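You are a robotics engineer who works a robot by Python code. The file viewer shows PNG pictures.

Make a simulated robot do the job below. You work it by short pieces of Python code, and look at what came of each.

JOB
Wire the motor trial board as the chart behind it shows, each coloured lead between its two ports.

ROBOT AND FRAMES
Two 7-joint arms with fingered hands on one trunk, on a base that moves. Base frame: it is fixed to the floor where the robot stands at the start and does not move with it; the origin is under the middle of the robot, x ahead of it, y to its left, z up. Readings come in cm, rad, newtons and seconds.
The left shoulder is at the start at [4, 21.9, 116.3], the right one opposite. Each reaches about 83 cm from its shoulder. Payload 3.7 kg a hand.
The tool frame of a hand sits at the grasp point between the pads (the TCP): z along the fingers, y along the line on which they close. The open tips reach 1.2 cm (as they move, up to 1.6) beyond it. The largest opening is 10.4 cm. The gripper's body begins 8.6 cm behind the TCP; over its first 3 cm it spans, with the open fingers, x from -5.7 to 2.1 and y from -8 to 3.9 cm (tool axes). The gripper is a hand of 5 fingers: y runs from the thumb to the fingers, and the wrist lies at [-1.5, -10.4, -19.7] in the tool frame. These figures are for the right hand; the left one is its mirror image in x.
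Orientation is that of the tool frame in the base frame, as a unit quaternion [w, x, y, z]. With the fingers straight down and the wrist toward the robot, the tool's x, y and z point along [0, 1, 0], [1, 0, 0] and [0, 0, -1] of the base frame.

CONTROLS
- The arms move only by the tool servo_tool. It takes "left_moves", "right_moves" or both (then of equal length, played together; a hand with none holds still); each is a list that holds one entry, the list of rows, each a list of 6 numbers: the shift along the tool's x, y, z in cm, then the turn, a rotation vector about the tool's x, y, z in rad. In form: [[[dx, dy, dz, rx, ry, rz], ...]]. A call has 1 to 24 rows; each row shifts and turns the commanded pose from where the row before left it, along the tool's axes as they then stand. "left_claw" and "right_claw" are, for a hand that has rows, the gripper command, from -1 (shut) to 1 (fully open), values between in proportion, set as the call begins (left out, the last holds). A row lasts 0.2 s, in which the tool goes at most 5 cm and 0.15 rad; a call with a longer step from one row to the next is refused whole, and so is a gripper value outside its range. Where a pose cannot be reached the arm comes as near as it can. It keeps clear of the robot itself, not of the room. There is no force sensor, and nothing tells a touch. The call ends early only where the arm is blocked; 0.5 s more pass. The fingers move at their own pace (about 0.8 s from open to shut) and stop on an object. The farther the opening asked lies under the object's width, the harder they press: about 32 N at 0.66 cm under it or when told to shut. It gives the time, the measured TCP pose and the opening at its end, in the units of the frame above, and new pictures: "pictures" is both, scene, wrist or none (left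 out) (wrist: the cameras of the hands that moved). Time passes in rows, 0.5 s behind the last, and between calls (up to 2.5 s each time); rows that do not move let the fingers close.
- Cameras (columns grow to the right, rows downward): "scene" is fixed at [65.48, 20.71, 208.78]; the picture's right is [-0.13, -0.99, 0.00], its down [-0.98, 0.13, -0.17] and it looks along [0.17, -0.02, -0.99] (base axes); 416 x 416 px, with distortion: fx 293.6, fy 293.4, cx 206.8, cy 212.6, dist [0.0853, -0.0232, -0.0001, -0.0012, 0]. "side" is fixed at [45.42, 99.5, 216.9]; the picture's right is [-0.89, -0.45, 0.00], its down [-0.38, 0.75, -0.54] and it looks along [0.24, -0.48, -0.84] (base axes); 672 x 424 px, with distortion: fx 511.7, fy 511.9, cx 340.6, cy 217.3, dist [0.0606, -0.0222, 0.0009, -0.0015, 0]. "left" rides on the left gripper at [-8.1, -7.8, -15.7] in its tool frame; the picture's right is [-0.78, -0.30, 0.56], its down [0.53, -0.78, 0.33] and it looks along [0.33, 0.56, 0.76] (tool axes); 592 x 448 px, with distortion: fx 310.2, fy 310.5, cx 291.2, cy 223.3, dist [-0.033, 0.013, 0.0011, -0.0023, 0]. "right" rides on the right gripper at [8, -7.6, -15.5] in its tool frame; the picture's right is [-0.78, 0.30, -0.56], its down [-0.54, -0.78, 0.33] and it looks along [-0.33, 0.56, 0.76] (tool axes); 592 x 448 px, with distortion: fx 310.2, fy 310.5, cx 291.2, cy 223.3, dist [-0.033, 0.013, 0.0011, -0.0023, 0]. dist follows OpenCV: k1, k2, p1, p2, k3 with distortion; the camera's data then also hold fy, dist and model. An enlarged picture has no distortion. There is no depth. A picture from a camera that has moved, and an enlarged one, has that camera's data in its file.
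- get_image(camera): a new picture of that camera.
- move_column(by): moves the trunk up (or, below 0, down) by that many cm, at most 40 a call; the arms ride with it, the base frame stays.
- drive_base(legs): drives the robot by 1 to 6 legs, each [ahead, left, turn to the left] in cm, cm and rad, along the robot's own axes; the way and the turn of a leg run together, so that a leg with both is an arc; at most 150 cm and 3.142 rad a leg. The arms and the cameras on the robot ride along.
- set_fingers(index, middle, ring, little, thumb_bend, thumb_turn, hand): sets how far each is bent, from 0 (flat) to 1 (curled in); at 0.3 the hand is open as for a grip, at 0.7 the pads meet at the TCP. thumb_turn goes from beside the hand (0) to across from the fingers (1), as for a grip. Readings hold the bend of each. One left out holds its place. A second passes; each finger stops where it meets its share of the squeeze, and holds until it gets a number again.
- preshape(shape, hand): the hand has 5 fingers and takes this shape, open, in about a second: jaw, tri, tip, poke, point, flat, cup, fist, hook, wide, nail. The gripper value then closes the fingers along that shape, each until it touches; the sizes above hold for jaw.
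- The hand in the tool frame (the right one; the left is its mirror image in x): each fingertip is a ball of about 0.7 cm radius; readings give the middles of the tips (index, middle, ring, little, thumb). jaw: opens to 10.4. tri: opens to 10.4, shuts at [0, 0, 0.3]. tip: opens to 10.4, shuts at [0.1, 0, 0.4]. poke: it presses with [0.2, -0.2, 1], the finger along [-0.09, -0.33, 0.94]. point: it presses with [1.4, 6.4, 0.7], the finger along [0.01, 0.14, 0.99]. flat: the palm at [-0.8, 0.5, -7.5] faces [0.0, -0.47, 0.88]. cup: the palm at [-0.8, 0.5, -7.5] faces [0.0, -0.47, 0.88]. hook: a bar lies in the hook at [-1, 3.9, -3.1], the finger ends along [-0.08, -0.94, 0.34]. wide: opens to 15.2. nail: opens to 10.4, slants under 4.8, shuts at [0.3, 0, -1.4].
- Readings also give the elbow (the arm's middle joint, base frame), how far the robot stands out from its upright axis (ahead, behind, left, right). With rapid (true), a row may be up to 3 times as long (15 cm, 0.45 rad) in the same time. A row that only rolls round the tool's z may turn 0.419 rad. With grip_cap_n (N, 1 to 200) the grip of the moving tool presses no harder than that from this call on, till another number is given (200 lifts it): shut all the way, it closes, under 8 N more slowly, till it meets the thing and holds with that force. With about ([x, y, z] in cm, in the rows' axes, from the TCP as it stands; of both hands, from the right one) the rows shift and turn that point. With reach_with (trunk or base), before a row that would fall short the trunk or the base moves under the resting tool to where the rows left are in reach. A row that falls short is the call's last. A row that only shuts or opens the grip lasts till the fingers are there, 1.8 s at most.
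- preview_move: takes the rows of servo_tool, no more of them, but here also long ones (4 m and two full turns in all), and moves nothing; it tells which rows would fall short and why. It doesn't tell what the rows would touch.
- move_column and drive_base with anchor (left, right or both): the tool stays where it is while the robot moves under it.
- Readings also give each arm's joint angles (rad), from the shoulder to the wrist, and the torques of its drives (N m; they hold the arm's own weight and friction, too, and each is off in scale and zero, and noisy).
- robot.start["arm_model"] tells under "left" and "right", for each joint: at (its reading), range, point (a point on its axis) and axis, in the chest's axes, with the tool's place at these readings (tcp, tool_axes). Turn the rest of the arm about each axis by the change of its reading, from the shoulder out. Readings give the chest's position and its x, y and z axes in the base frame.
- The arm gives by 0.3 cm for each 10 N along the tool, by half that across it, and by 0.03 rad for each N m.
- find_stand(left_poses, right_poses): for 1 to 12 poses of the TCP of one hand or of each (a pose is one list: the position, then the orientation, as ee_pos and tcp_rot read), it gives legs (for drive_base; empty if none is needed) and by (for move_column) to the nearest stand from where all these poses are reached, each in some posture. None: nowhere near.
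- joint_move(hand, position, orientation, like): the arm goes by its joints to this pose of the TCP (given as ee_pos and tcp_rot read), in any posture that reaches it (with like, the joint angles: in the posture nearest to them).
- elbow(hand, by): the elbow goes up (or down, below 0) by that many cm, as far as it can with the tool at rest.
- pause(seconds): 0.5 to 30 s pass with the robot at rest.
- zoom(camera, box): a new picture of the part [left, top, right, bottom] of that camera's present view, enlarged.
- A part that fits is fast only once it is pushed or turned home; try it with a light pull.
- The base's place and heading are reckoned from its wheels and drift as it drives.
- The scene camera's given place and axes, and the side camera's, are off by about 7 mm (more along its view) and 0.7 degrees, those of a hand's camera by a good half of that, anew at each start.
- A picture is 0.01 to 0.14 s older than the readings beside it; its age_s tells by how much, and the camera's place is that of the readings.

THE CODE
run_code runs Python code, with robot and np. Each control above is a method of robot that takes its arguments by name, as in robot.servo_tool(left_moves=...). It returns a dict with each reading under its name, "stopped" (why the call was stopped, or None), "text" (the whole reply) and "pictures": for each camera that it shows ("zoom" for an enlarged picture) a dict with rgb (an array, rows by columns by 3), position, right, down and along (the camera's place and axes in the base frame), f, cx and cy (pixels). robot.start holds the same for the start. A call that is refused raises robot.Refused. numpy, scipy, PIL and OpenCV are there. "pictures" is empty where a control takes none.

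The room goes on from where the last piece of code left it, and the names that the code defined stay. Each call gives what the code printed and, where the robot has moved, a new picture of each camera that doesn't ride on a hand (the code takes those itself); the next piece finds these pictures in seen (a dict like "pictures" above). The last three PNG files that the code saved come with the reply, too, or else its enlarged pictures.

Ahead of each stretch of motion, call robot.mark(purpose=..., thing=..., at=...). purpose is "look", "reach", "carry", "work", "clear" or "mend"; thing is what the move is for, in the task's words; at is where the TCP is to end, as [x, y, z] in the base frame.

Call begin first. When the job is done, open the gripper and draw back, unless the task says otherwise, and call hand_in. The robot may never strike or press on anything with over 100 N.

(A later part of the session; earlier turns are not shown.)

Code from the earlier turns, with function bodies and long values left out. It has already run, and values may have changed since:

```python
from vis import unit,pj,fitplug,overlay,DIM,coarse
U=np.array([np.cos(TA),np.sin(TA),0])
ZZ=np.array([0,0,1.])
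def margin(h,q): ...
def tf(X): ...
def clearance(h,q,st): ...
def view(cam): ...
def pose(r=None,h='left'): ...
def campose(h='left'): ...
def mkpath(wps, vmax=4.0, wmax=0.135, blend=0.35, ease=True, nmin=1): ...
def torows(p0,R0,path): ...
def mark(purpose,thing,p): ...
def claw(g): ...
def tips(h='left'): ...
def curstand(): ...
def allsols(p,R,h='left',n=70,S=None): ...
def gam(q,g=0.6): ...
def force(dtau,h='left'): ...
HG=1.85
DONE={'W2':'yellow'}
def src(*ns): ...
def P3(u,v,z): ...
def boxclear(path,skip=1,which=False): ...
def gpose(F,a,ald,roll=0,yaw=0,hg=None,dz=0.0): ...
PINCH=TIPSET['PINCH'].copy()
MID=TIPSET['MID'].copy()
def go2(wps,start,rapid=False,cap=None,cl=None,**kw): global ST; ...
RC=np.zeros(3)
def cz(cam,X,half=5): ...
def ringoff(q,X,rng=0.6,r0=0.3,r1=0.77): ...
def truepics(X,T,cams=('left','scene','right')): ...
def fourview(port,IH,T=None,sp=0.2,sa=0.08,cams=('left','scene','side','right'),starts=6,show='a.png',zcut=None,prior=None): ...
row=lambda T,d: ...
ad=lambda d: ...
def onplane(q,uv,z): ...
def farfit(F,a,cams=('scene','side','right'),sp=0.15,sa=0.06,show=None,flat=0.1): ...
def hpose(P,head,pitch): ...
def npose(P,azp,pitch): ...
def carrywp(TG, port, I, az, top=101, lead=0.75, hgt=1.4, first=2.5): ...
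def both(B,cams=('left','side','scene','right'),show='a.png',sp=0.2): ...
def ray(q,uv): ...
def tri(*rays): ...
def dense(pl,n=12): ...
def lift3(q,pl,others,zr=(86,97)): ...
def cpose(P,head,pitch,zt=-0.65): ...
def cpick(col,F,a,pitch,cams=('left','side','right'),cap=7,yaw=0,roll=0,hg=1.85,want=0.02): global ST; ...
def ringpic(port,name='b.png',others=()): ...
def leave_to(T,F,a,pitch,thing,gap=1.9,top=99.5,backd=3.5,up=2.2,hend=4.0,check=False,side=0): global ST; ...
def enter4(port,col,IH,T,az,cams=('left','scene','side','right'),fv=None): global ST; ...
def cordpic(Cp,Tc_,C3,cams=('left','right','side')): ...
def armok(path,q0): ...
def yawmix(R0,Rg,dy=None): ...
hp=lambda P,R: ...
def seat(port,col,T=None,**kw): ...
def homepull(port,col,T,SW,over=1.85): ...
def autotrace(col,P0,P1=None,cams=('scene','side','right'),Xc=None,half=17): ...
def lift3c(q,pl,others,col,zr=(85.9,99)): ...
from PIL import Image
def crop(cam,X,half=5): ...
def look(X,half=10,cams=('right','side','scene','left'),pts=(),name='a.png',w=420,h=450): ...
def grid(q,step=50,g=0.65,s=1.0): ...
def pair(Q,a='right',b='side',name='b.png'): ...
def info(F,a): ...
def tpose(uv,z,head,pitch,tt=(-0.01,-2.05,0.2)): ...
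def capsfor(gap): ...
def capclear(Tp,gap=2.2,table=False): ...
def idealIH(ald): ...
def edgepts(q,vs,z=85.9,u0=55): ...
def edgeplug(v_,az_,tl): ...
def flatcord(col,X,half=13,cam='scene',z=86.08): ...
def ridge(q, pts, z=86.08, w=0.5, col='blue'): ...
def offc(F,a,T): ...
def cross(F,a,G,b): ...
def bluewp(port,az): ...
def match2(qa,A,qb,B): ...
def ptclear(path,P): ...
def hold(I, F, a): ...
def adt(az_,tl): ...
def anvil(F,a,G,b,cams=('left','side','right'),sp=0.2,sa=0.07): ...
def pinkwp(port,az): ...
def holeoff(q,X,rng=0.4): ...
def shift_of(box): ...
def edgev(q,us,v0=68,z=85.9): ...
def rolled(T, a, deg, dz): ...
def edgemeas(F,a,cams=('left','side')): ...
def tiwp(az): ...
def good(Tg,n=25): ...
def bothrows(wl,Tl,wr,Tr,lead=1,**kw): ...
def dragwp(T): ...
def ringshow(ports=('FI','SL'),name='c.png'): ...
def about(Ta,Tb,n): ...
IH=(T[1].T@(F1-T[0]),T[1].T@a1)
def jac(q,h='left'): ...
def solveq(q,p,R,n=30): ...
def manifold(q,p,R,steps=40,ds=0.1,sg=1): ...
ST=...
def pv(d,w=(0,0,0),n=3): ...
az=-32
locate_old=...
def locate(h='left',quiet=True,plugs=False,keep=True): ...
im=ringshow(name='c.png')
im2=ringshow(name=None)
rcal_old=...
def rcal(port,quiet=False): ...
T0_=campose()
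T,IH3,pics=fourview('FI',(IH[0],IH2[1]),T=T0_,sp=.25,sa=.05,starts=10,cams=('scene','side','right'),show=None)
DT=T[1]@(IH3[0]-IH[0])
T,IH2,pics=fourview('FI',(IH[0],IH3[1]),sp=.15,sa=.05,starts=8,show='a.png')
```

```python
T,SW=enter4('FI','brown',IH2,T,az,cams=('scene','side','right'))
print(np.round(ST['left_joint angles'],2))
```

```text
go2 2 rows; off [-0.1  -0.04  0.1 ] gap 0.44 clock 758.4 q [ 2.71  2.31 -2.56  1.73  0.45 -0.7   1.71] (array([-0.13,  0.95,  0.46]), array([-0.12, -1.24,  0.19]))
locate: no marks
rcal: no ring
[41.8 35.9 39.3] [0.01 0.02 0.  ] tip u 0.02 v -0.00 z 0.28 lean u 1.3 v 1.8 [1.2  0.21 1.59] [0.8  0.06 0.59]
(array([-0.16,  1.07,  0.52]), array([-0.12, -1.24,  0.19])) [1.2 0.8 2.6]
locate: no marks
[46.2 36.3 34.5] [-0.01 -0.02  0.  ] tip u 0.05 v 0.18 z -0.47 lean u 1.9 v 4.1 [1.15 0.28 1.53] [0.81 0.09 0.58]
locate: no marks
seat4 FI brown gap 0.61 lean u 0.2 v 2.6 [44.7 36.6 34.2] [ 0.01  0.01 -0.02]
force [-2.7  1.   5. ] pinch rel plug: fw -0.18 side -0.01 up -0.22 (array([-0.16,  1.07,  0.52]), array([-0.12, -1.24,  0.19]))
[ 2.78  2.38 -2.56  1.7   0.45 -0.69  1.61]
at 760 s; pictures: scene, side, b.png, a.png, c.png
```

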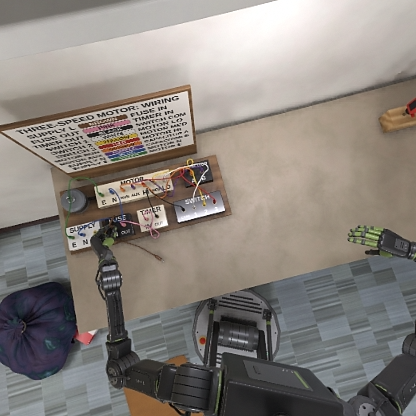

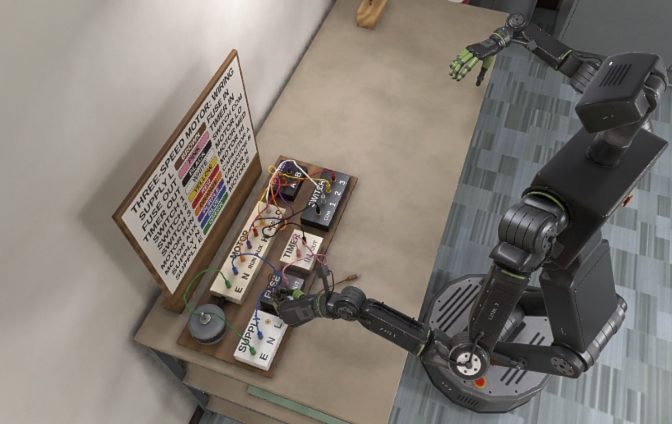

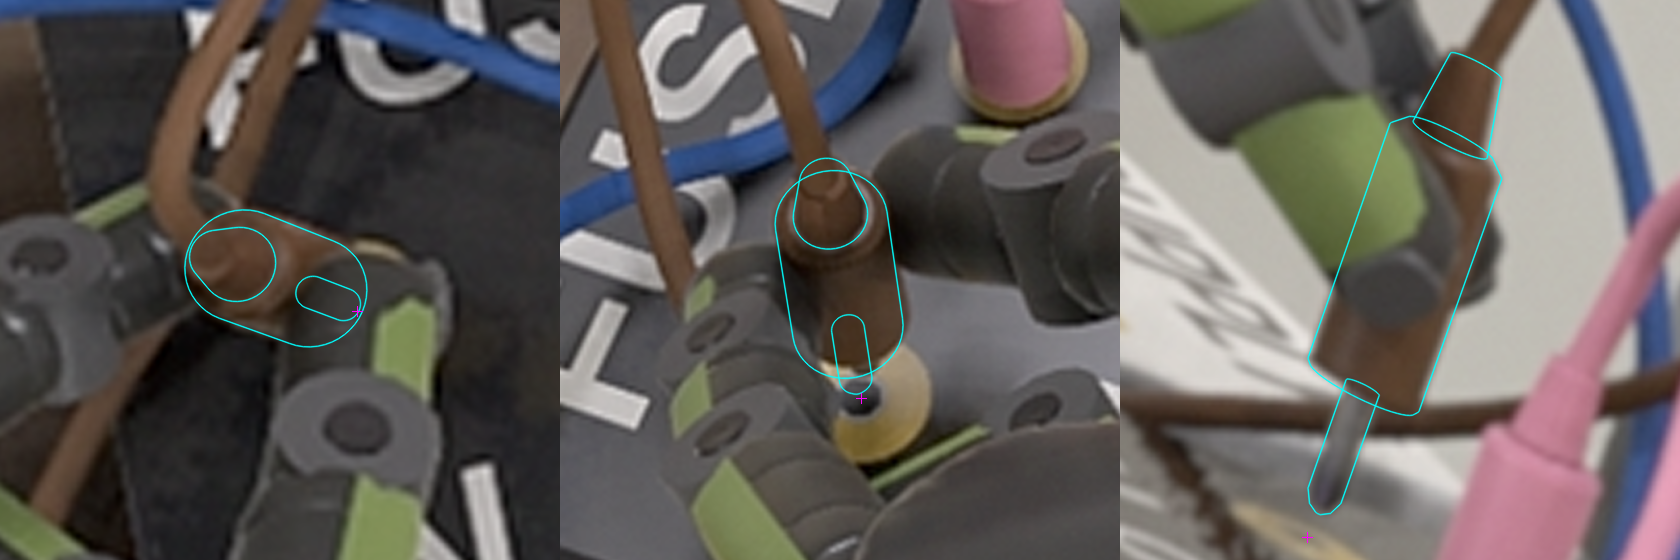

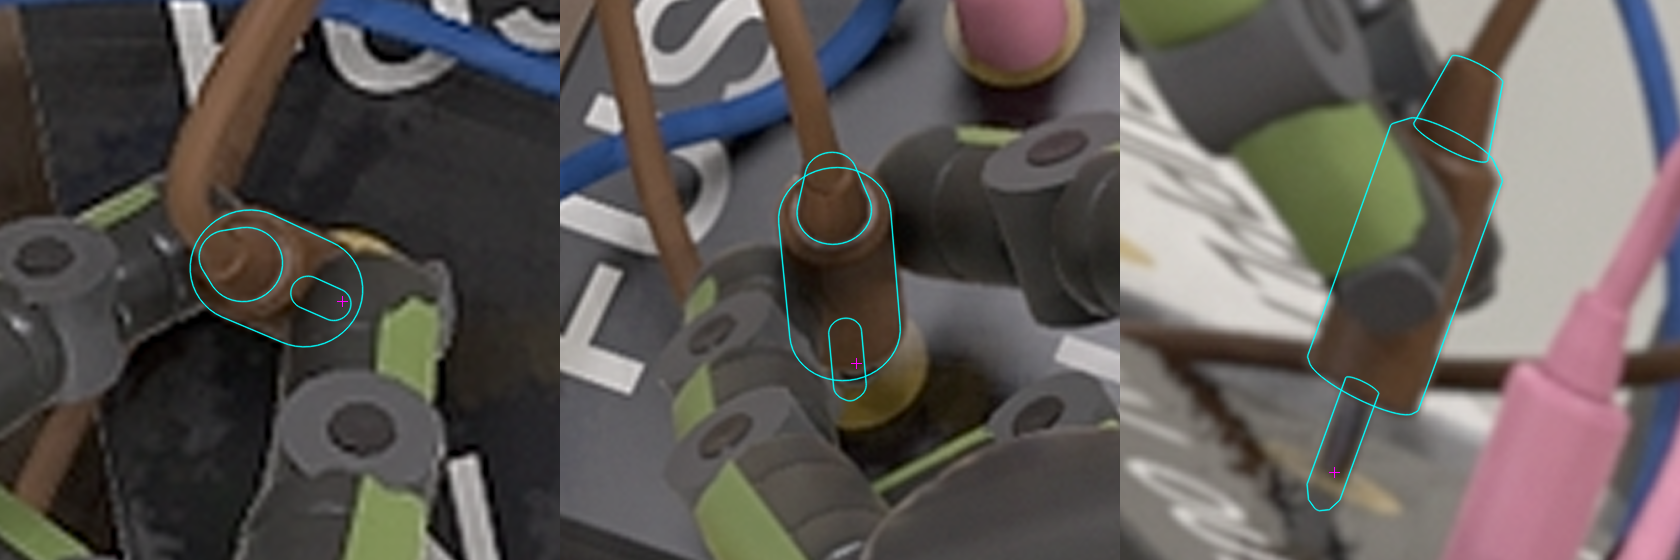

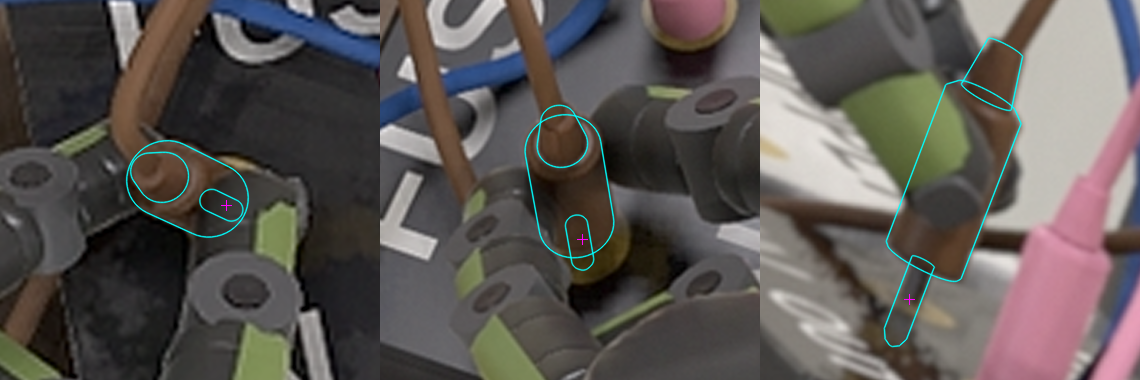

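```python
print(robot.preview_move(left_moves=[[row(T,-0.5*ZZ)]*4])['text'][:80])
try:
    T=homepull('FI','brown',T,SW)
except AssertionError as e: print('ASSERT',e)
print(np.round(ST['left_joint angles'],2),tips())
```

```text
every row is in reach
left fingertips at the last pose, as now bent (base frame)
locate: no marks
seat4 FI brown gap -0.18 lean u -1.8 v -3.5 [24.9 36.1 16.1 25.3] [ 0.03 -0.03 -0.01]
force [ 0.3  1.2 12.5] load 1.33 pinch rel plug: fw -0.25 side -0.22 up -0.13
pull [  6.5  -2.9 -23.1]
locate: no marks
seat4 FI brown gap 0.01 lean u 0.2 v -1.0 [35.8 39.2 30.5 29.3] [ 0.01  0.   -0.01]
[ 2.77  2.38 -2.56  1.69  0.45 -0.68  1.6 ] (array([-0.12,  0.96,  0.53]), array([-0.09, -0.96,  0.14]))
at 763 s; pictures: scene, side, a.png, b.png
```

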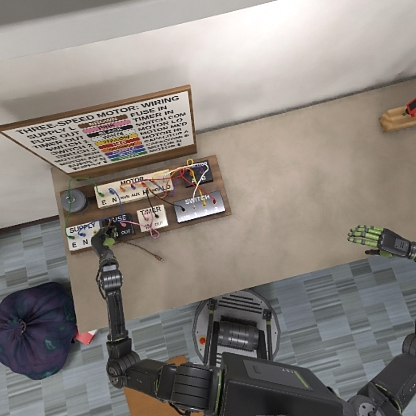

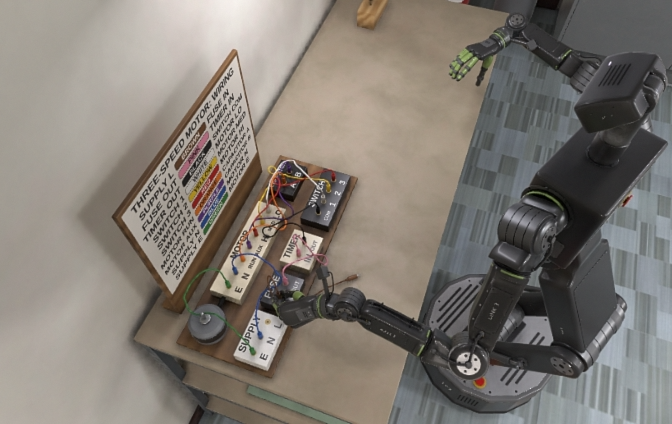

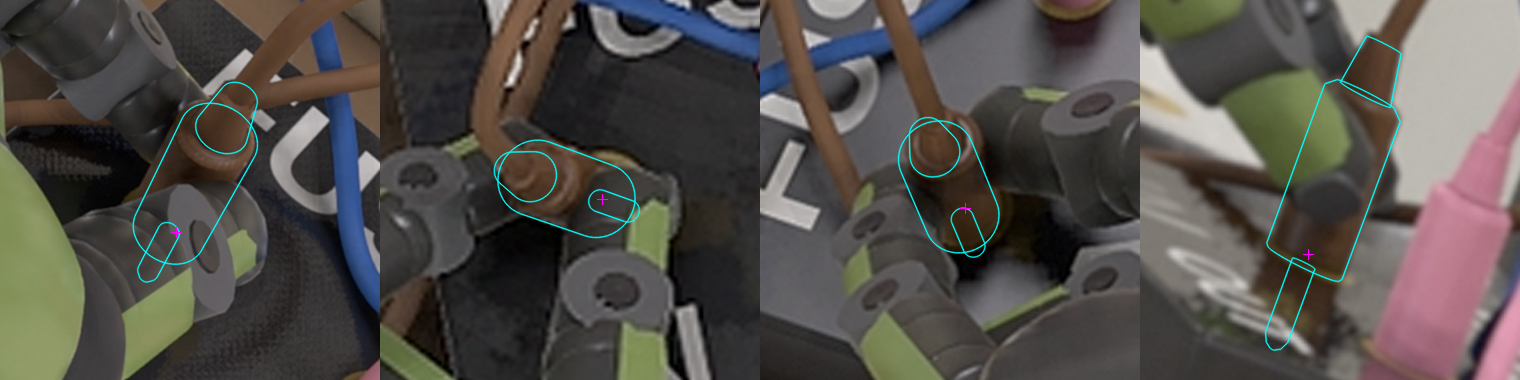

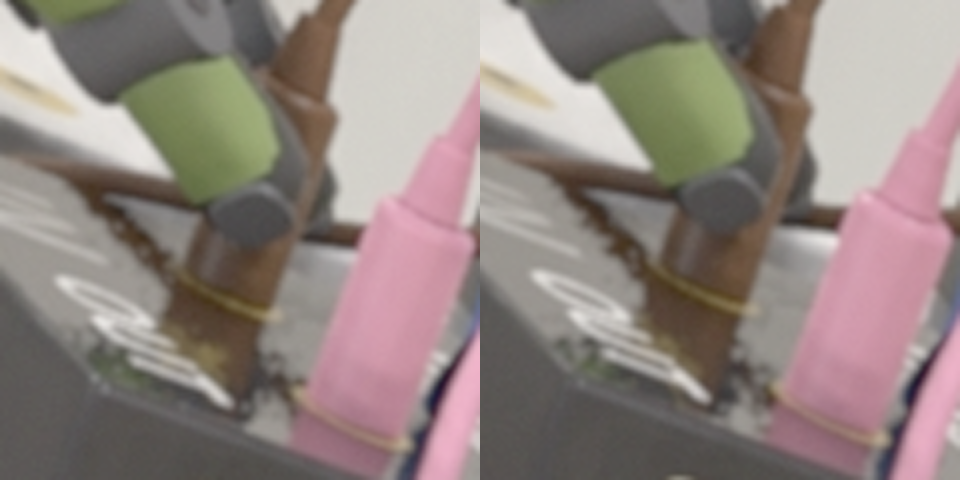

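```python
print(len(DONE)); 
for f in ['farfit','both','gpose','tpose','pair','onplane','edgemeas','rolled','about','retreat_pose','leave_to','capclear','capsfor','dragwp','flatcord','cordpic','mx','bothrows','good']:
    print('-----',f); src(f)
im=look(P3(79,36,86.5),18,('scene','side'),[P3(u,v,86.1) for u in (70,75,80,85) for v in (20,25,30,35,40,45,50)],None,760); Image.fromarray(im).save('a.png')
```

```text
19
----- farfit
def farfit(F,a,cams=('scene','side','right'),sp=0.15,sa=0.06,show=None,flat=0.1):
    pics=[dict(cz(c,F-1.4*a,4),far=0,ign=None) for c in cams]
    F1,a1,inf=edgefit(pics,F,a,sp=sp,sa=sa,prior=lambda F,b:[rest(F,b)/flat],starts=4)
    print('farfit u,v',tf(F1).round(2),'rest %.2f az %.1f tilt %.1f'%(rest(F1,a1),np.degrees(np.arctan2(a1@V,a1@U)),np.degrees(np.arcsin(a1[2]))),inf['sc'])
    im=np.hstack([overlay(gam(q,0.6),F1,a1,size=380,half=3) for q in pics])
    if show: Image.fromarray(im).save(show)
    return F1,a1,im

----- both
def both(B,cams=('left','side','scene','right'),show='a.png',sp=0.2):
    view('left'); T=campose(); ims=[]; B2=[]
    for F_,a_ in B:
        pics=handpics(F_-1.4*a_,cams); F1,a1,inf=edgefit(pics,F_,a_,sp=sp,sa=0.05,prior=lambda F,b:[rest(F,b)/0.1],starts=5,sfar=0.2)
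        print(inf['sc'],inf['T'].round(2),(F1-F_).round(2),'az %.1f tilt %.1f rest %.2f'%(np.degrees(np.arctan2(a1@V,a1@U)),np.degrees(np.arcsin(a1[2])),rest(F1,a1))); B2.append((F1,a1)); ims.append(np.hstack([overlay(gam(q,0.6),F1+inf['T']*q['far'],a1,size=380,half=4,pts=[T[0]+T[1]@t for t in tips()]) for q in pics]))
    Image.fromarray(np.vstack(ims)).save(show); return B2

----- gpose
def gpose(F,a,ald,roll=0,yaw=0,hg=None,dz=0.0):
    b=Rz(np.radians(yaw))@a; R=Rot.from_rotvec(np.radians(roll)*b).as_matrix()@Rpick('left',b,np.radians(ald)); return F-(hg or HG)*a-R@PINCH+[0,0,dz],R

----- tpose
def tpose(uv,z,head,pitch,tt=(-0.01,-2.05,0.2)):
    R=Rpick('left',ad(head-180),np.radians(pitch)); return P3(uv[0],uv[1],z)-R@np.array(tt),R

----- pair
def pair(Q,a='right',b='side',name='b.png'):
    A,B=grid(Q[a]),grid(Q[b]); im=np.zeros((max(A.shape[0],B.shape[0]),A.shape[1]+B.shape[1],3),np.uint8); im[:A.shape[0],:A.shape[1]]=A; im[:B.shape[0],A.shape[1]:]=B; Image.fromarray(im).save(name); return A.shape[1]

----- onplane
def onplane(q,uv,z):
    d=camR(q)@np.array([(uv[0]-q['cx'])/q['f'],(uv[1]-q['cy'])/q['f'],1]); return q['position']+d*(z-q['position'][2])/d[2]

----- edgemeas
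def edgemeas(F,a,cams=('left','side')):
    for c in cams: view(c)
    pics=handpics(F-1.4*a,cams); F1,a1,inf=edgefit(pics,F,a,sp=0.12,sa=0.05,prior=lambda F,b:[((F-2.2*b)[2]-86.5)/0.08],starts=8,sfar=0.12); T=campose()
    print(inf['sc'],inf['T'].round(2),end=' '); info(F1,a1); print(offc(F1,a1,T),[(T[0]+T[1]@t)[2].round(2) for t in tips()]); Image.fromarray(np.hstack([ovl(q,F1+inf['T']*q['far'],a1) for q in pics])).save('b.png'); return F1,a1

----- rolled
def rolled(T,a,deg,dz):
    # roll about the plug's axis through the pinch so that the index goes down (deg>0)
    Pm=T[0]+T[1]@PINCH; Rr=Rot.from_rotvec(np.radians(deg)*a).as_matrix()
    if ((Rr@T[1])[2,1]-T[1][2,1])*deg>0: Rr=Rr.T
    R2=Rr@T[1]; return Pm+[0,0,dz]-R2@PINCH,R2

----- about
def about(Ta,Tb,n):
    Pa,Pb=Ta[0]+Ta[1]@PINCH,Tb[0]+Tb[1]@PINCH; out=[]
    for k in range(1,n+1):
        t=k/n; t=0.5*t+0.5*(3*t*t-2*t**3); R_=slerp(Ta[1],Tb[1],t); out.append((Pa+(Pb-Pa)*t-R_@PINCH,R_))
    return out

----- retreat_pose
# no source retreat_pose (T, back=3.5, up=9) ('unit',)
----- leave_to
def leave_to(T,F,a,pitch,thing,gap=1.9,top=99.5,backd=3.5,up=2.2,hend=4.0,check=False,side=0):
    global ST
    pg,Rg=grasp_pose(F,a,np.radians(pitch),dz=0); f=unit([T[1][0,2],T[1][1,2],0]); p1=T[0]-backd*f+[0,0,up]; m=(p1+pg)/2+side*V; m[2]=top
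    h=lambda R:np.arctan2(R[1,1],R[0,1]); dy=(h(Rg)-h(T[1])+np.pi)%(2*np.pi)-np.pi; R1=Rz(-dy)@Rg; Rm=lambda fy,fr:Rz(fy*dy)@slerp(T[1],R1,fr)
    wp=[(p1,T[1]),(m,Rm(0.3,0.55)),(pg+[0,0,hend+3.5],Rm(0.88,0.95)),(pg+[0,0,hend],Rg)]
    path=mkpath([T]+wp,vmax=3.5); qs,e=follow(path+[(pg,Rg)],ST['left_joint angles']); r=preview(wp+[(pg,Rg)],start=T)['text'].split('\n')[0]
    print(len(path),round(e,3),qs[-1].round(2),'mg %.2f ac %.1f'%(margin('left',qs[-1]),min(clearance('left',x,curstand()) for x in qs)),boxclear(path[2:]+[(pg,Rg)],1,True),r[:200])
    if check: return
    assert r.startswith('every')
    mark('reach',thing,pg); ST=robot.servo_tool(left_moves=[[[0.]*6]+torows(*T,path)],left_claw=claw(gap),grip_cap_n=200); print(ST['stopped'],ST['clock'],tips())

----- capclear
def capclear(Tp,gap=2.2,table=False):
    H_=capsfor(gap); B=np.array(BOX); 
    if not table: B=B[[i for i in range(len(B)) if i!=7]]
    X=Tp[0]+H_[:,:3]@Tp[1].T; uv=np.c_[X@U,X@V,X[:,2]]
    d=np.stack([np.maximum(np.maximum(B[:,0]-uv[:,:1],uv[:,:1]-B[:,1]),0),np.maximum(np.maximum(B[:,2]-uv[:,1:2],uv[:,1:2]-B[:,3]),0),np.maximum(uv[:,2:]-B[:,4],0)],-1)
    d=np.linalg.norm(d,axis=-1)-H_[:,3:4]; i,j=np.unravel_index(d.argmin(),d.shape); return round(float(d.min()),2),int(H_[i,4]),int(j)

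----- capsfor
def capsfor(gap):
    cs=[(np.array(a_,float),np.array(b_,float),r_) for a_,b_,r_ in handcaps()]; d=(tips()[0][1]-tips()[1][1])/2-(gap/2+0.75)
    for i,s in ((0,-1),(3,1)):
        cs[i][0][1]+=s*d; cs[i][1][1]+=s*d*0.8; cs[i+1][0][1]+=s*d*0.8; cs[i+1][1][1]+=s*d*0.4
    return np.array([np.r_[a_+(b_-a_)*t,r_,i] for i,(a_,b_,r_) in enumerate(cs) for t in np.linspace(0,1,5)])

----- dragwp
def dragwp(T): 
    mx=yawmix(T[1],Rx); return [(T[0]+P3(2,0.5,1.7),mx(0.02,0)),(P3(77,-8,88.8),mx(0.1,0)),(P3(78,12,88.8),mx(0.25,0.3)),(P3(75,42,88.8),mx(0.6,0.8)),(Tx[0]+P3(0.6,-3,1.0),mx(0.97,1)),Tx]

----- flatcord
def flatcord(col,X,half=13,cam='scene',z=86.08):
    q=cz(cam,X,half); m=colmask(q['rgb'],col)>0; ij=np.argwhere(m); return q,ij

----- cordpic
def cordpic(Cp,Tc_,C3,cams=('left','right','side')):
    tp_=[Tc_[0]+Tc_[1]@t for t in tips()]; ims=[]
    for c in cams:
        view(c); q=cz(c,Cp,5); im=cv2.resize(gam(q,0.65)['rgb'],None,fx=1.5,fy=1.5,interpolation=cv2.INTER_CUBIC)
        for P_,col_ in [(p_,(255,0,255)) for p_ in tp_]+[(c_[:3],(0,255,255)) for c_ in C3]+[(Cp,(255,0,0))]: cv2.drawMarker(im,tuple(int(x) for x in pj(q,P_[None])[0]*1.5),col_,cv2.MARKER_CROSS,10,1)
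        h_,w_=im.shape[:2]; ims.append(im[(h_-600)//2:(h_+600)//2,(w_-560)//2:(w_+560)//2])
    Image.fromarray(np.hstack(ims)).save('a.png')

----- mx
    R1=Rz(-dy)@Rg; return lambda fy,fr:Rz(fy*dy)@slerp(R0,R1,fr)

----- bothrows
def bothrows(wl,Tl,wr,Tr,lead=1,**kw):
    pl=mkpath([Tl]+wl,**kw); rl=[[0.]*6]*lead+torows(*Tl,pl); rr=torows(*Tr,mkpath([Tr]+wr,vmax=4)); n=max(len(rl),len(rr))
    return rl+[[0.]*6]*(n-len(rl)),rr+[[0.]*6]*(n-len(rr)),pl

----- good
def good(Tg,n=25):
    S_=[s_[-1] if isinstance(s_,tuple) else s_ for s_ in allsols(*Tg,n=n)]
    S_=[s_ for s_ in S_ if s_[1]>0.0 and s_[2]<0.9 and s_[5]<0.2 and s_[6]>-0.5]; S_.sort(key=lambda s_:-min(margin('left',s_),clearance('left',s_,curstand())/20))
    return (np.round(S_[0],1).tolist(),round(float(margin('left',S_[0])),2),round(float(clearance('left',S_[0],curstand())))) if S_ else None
at 763 s; pictures: a.png
```

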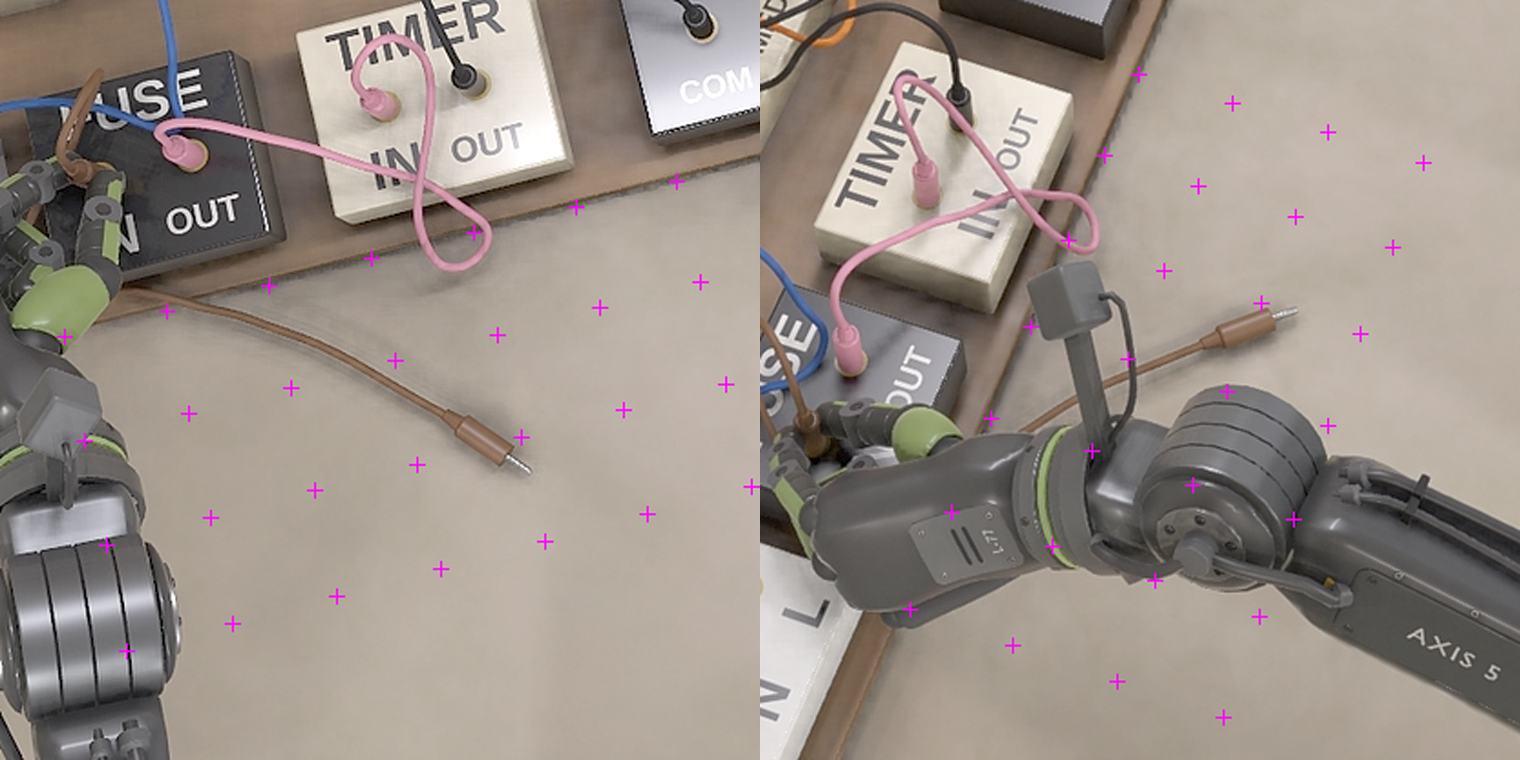

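```python
F,a,im=farfit(P3(74.3,31.1,86.5),ad(-130),cams=('scene','side'),sp=0.3,sa=0.1,show='a.png')
FB,aB=F,a; T=campose()
PK=np.array([np.r_[P3(u,v,z),0.2] for u,v,z in [(91.6,32.2,94.5),(92.5,32,96.5),(93.5,30.5,97.2),(93,29,95.5),(90,29.5,92.5),(87,31,91),(84.5,30.5,90),(84,28.5,90),(86,28,90.5),(88,32,91.2),(90.5,38,94),(92,41,97),(92,42,96.5),(94.5,42,95),(95,47,96.5),(94.5,53,97),(94,46,98.5),(97,46,97)]])
for yaw in (0,-10,-20,-30):
    for pitch in (40,47):
        Tg=gpose(F,a,pitch,0,yaw)
        wr=Tg[0]+Tg[1]@np.array([1.5,-10.4,-19.7])
        print(yaw,pitch,good(Tg),boxclear([Tg],1,True),ptclear([Tg],PK),tf(wr).round(1),round(wr[2],1))
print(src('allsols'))
```

```text
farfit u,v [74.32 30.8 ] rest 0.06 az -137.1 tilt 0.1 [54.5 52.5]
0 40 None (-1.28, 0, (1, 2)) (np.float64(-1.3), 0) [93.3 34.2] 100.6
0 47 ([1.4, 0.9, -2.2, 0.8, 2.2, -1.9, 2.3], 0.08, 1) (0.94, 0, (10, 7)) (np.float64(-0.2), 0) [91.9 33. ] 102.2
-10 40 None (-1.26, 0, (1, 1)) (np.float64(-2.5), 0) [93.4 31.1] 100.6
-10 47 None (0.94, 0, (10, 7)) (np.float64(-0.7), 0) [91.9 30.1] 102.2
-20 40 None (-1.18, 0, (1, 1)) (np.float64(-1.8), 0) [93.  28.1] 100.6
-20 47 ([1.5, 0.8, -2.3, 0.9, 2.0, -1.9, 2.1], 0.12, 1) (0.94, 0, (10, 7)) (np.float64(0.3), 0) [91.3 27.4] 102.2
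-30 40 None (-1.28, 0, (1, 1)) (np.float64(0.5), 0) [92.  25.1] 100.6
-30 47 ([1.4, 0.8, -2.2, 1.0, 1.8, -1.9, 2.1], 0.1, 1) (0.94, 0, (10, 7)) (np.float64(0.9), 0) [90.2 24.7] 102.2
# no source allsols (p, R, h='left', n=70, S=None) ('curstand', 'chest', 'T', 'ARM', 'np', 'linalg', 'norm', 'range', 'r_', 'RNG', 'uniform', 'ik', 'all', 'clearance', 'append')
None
at 763 s; pictures: a.png
```

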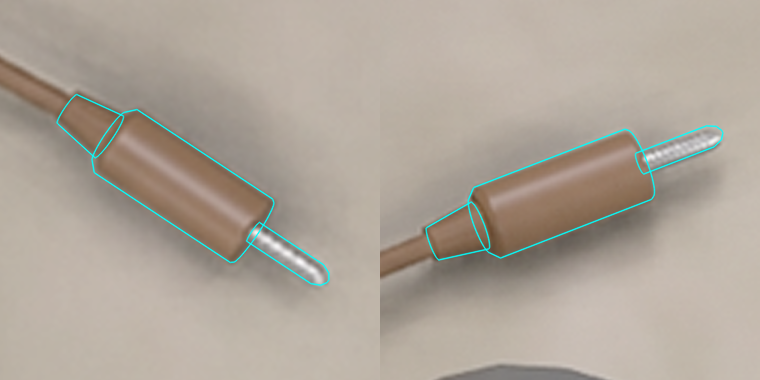

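```python
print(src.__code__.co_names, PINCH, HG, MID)
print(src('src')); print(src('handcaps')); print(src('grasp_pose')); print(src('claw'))
for pitch in (55,65,75,85):
    for yaw in (0,-10):
        Tg=gpose(FB,aB,pitch,0,yaw); wr=Tg[0]+Tg[1]@np.array([1.5,-10.4,-19.7])
        S_=[s_[-1] if isinstance(s_,tuple) else s_ for s_ in allsols(*Tg,n=25)]; S_.sort(key=lambda s_:-min(margin('left',s_),clearance('left',s_,curstand())/20))
        print(pitch,yaw,[(np.round(s_,1).tolist(),round(float(margin('left',s_)),2),round(float(clearance('left',s_,curstand())))) for s_ in S_[:2]],boxclear([Tg],1,True),ptclear([Tg],PK),tf(wr).round(1),round(wr[2],1))
```

```text
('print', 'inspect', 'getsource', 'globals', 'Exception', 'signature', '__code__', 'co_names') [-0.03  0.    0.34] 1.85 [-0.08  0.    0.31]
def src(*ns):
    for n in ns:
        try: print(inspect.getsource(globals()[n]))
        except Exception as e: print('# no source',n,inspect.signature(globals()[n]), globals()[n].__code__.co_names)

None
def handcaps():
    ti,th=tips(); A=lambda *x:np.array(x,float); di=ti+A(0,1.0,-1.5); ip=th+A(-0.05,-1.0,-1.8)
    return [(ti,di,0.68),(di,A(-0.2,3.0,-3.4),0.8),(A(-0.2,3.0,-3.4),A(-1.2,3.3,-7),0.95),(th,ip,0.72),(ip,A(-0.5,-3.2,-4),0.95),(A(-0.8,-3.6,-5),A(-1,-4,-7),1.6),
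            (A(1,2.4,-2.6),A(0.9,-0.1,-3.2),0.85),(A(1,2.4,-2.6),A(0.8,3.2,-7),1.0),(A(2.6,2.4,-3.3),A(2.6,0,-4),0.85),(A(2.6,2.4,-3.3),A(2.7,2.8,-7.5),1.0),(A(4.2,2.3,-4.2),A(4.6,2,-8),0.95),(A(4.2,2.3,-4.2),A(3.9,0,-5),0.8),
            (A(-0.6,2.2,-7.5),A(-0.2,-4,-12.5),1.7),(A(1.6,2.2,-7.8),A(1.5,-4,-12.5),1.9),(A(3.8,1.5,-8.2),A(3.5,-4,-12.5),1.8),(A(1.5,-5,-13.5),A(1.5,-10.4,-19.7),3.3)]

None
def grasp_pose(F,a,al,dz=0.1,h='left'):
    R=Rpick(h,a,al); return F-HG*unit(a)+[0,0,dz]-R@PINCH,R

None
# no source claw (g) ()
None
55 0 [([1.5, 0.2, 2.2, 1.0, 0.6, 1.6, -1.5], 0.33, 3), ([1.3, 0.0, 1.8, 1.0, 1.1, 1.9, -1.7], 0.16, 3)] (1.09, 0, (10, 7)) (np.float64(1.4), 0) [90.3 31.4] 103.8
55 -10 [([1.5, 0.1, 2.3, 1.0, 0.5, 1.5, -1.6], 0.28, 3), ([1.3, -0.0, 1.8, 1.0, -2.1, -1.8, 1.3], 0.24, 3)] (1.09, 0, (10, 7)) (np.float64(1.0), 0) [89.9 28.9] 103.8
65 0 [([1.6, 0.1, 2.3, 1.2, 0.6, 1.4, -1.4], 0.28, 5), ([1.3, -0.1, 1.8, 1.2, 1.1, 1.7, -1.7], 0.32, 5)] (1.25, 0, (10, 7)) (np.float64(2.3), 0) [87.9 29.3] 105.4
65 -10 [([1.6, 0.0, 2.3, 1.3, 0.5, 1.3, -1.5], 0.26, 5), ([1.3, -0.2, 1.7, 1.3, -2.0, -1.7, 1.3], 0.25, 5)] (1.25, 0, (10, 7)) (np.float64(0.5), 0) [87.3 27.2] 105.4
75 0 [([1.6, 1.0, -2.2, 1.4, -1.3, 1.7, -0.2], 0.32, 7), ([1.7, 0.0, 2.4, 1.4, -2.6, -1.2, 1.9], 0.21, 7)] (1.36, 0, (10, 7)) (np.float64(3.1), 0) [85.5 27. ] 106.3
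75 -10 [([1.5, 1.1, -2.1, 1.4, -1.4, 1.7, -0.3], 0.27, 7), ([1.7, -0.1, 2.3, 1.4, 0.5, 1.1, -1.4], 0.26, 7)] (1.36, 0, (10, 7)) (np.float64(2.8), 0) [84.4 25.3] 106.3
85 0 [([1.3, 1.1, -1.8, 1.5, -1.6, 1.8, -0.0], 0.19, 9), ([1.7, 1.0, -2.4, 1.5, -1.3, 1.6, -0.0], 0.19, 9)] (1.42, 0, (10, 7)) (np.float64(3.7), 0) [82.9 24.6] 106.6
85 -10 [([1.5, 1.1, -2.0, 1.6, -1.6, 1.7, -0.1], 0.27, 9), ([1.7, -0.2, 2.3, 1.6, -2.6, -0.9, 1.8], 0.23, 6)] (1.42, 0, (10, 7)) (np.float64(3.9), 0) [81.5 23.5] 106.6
at 763 s; pictures: none, as the robot has not moved
```

```python
TI_,TH_=np.array([-0.13,0.95,0.46]),np.array([-0.12,-1.24,0.19])
def level(F,a,pitch,yaw=0,z=86.68,hg=None):
    best=min((abs((gpose(F,a,pitch,r,yaw,hg)[1]@(TI_-TH_))[2]),r) for r in np.arange(-12,12,0.25)); p,R=gpose(F,a,pitch,best[1],yaw,hg)
    m=p+R@((TI_+TH_)/2); tgt=F-(hg or HG)*a; return p+np.r_[(tgt-m)[:2],z-m[2]],R
def exact(paths,T0):
    # preview of the true rows, thinned only if over 24
    P=[x for pth in paths for x in pth]
    if len(P)>24: P=[P[int(round(i))] for i in np.linspace(0,len(P)-1,25)[1:]]
    return robot.preview_move(left_moves=[torows(*T0,P)])['text'].split('\n')[0][:170]
T=campose(); f=unit([T[1][0,2],T[1][1,2],0])
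Fe=P3(69,67.15,86.5)+1.85*ad(158)
for pitch in (62,70,78):
    Tg=level(FB,aB,pitch); mx=yawmix(T[1],Tg[1])
    wp=[(T[0]-3.5*f+[0,0,2.8],T[1]),(P3(81,42,100),mx(0.35,0.4)),(Tg[0]+[0,0,7]-0.8*U,mx(0.9,0.93)),(Tg[0]+[0,0,2.5],Tg[1])]
    path=mkpath([T]+wp,vmax=3.5); Te=level(Fe,ad(158),pitch); m2=yawmix(Tg[1],Te[1])
    sl=mkpath([Tg,(P3(72.5,42,Tg[0][2]+0.3),m2(0.5,0.5)),(P3(70.5,57,Tg[0][2]+0.3),m2(0.9,0.9)),Te],vmax=3.5)
    print(pitch,len(path),len(sl),armok(path+[Tg]+sl,ST['left_joint angles']),boxclear(path[3:],1,True),ptclear(path[3:],PK),boxclear(sl,1,True),ptclear(sl,PK))
    print('   ',exact([path,[Tg]],T)); print('   ',exact([path,[Tg],sl],T))
```

```text
62 18 13 ('e 0.00 mg 0.04 ac 3.1@18/32', array([ 1.261,  1.712, -1.96 ,  1.509,  0.818, -1.342,  1.633])) (3.92, 14, (11, 7)) (np.float64(2.9), 14) (1.42, 12, (11, 7)) (np.float64(1.5), 2)
    every row is in reach
    every row is in reach
70 17 13 ('e 0.00 mg 0.04 ac 4.4@17/31', array([ 1.257,  1.799, -1.955,  1.59 ,  0.765, -1.235,  1.726])) (4.01, 13, (11, 7)) (np.float64(3.5), 13) (1.51, 12, (11, 7)) (np.float64(1.4), 0)
    every row is in reach
    every row is in reach
78 16 13 ('e 0.04 mg 0.03 ac 5.6@16/30', array([ 1.339,  1.891, -2.018,  1.654,  0.69 , -1.131,  1.797])) (4.07, 12, (11, 7)) (np.float64(4.4), 12) (1.57, 12, (11, 7)) (np.float64(2.6), 0)
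    every row is in reach
    every row is in reach
at 763 s; pictures: scene, side
```

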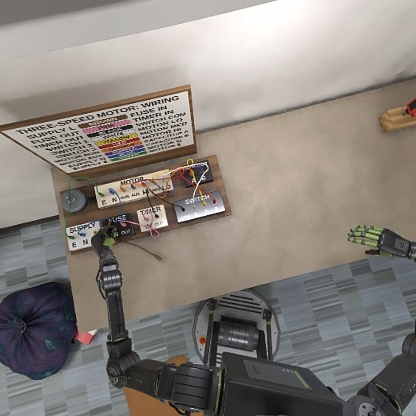

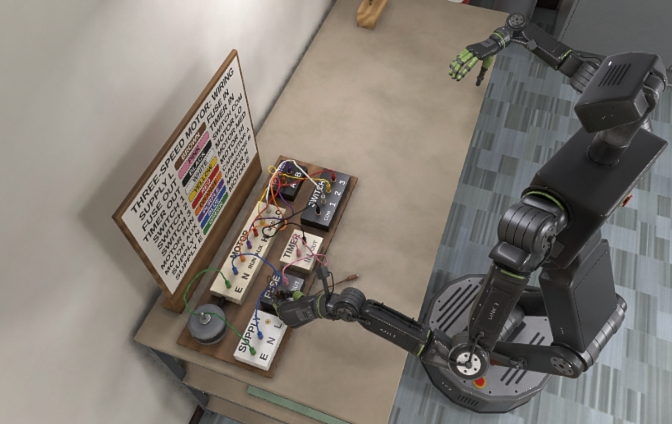

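```python
pitch=70; Tg=level(FB,aB,pitch); mx=yawmix(T[1],Tg[1])
wp=[(T[0]-3.5*f+[0,0,2.8],T[1]),(P3(81,42,100),mx(0.35,0.4)),(Tg[0]+[0,0,7]-0.8*U,mx(0.9,0.93)),(Tg[0]+[0,0,2.2],Tg[1])]
path=mkpath([T]+wp,vmax=3.5); rows=[[0.]*6]+torows(*T,path)
r=robot.preview_move(left_moves=[rows])['text'].split('\n')[0]; print(len(rows),r)
assert r.startswith('every')
mark('reach','second plug of the brown lead',Tg[0])
ST=robot.servo_tool(left_moves=[rows],left_claw=claw(2.3),grip_cap_n=200); print(ST['stopped'],ST['clock'],tips(),np.round(ST['left_joint angles'],2),(pose()[0]-path[-1][0]).round(2))
DT=np.zeros(3)
B=both([(FB,aB)],cams=('left','side','scene'))
```

```text
18 every row is in reach
None 768.2 (array([0.02, 1.87, 0.38]), array([-0.08, -1.95,  0.29])) [ 1.6   0.99 -2.16  1.26  1.92 -1.85  2.83] [0.02 0.36 0.24]
[43.1  9.2 16.7] [-0.02 -0.    0.01] [-0.04 -0.09 -0.  ] az -137.0 tilt 1.6 rest -0.02
at 768 s; pictures: scene, side, a.png
```

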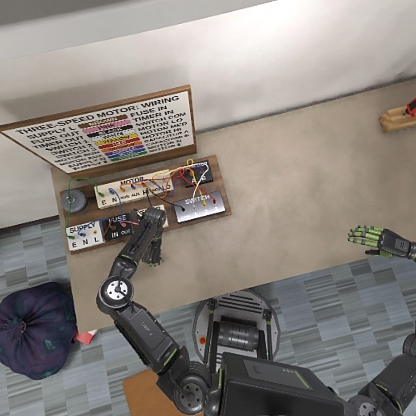

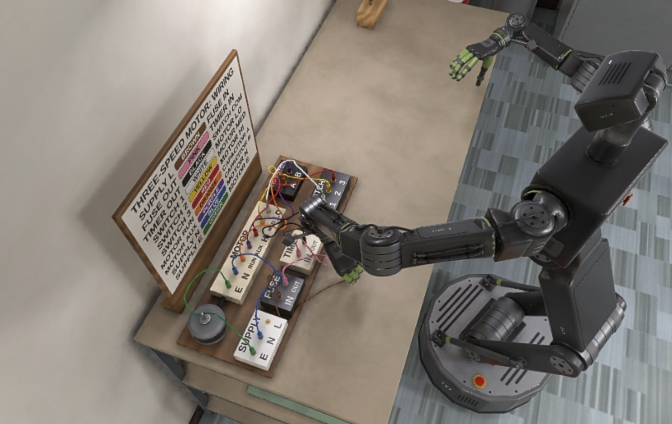

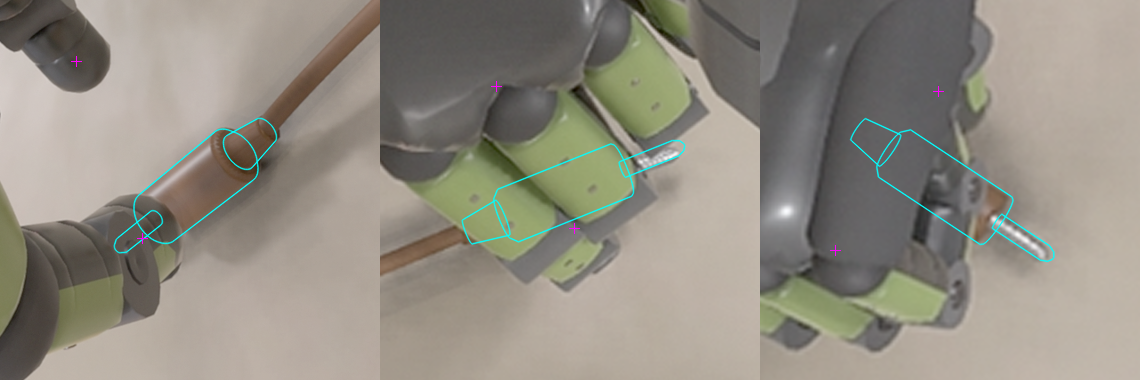

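```python
T=campose(); view('right'); tp=[T[0]+T[1]@t for t in tips()]; print([ (tf(x).round(2),round(x[2],2)) for x in tp], T[0]-pose()[0])
q=cz('right',FB-1.4*aB+[0,0,1.2],4); pics=[dict(q,far=0,ign=None)]
im=overlay(gam(q,0.7),FB,aB,size=700,half=4,pts=tp)
im2=look(FB-1.4*aB+[0,0,1.2],4,('right',),tp+[FB,FB+1.42*aB],None,im.shape[0])
Image.fromarray(np.hstack([im,im2])).save('a.png'); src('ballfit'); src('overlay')
```

```text
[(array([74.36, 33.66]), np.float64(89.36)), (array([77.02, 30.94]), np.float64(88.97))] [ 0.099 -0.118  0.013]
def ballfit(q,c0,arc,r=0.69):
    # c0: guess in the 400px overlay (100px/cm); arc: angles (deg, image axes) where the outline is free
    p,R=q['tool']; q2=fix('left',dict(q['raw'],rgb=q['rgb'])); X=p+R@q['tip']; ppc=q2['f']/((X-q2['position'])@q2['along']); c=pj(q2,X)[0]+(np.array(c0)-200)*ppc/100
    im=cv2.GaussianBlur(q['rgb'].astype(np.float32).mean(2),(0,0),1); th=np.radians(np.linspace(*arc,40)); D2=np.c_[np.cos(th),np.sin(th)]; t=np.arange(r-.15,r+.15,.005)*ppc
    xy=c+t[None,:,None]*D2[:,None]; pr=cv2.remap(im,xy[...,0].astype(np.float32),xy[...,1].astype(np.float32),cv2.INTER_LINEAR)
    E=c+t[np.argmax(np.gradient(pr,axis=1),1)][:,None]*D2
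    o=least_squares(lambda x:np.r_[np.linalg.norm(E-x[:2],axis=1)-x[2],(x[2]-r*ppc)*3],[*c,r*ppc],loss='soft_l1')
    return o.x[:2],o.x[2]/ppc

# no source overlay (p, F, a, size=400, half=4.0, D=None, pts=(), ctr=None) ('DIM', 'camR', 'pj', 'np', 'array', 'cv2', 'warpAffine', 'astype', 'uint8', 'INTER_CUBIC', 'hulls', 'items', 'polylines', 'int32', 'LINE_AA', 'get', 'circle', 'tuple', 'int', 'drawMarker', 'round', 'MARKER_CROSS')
at 768 s; pictures: a.png
```

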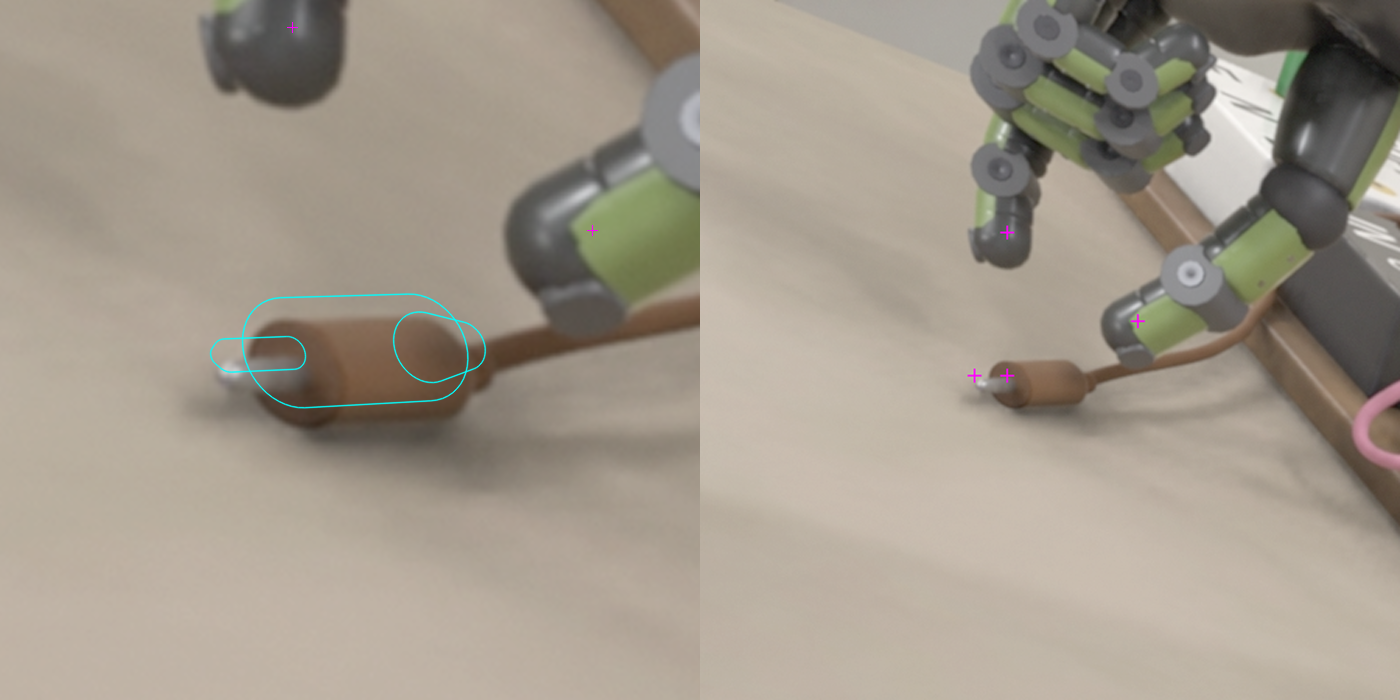

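```python
def level2(F,a,pitch,yaw=0,z=86.83,dth=0.14,hg=None):
    best=min((abs((gpose(F,a,pitch,r,yaw,hg)[1]@(TH_-TI_))[2]-dth),r) for r in np.arange(-12,12,0.25)); p,R=gpose(F,a,pitch,best[1],yaw,hg)
    m=p+R@((TI_+TH_)/2*[1,0.3,1]); tgt=F-(hg or HG)*a; return p+np.r_[(tgt-m)[:2],z-m[2]],R
F1,a1=B[0]; a1=unit([a1[0],a1[1],0]); F1=np.r_[F1[:2],86.5]
Tg=level2(F1,a1,70); T=campose()
mark('reach','second plug of the brown lead',Tg[0]); tq=np.array(ST['left_joint torques'])
go2([(Tg[0]+[0,0,1.0],Tg[1]),Tg],T,vmax=0.9,wmax=0.05,cl=claw(1.95)); print(force(np.array(ST['left_joint torques'])-tq))
B=both([(F1,a1)],cams=('left',),show='b.png'); T=campose(); tp=[T[0]+T[1]@t for t in tips()]; F1,a1=B[0]
print([(round((x-F1)@a1,2),round((x-F1)@np.cross(ZZ,a1),2),round(x[2],2)) for x in tp])
view('right'); q=cz('right',FB-1.4*aB+[0,0,0.3],4); Image.fromarray(overlay(gam(q,0.7),FB,aB,size=700,half=3.5,pts=tp)).save('a.png')
```

```text
go2 4 rows; off [-0.2   0.06  0.07] gap 1.9 clock 769.4 q [ 1.56  1.01 -2.15  1.28  1.92 -1.77  2.83] (array([-0.1 ,  1.6 ,  0.37]), array([ 0.01, -1.76,  0.29]))
[0.6 1.  4.5]
[35.2] [-0. -0. -0.] [0.03 0.12 0.  ] az -138.2 tilt -0.1 rest 0.03
[(np.float64(-1.68), np.float64(-1.7), np.float64(87.0)), (np.float64(-1.68), np.float64(1.66), np.float64(86.93))]
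at 769 s; pictures: scene, side, b.png, a.png
```

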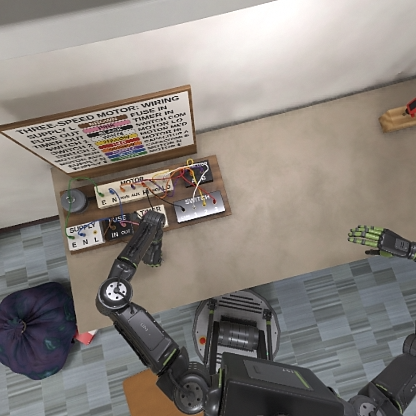

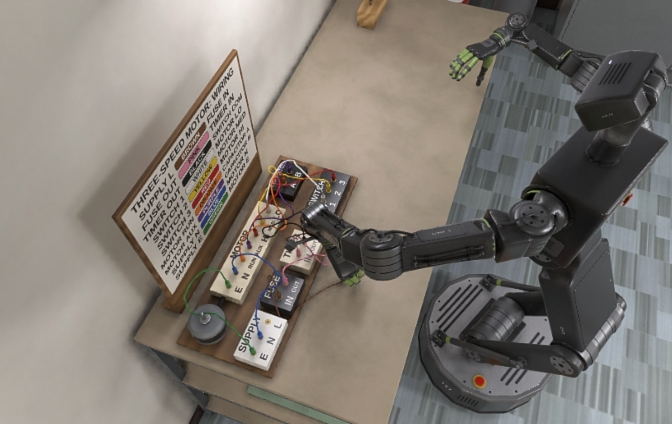

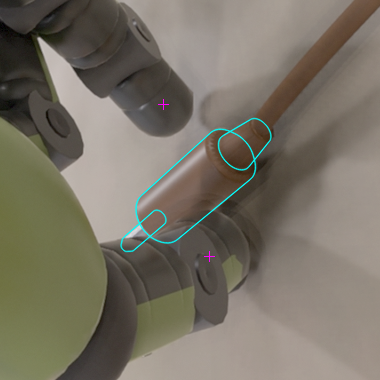

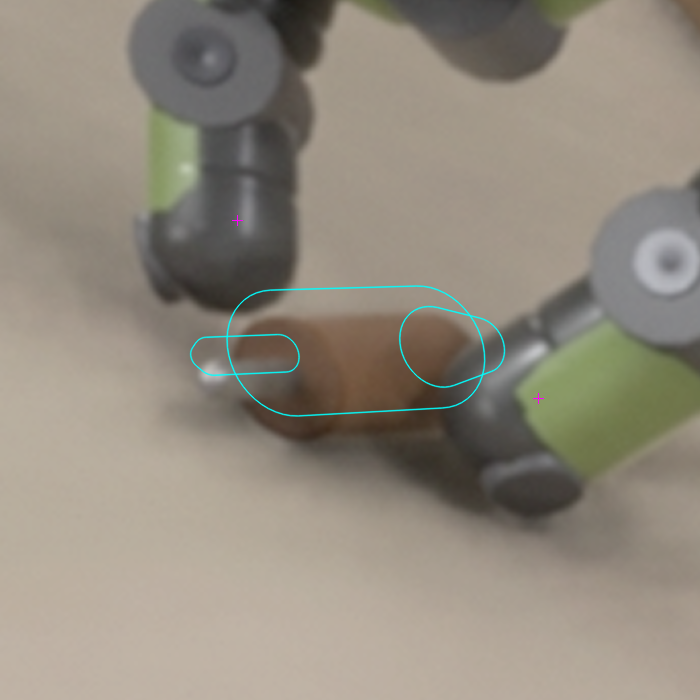

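```python
T=campose(); th=T[0]+T[1]@tips()[1]
Tn=rolled(T,a1,4.0,0); Tn=(Tn[0]+(th-(Tn[0]+Tn[1]@tips()[1]))+[0,0,-0.06]-0.12*a1,Tn[1])
print([(Tn[0]+Tn[1]@t)[2].round(2) for t in (TI_,TH_)])
mark('reach','pinch the second brown plug',Tn[0]); tq=np.array(ST['left_joint torques'])
rows=torows(*T,[Tn])+[[0.]*6]*3
ST=robot.servo_tool(left_moves=[rows],left_claw=-1,grip_cap_n=3.5); print(ST['stopped'],ST['left_finger_gap'],tips(),force(np.array(ST['left_joint torques'])-tq))
F2,a2=edgemeas(F1,a1,cams=('left',))
T=campose(); tp=[T[0]+T[1]@t for t in tips()]
view('right'); q=cz('right',FB-1.4*aB+[0,0,0.3],4); Image.fromarray(overlay(gam(q,0.7),F2,a2,size=600,half=3.5,pts=tp)).save('a.png')
```

```text
[np.float64(86.62), np.float64(86.91)]
None 0.52 (array([-0.12,  0.84,  0.53]), array([-0.05, -1.21,  0.36])) [-1.9  1.2  4.9]
[30.4] [-0. -0. -0.] F [74.32 30.84] 86.45 az -136.7 tilt -0.8 rest -0.03 pinch above table 0.57
pinch line off the axis 0.34; index at 1.70, thumb at 1.69 behind the face [np.float64(86.71), np.float64(86.93)]
at 771 s; pictures: scene, side, b.png, a.png
```

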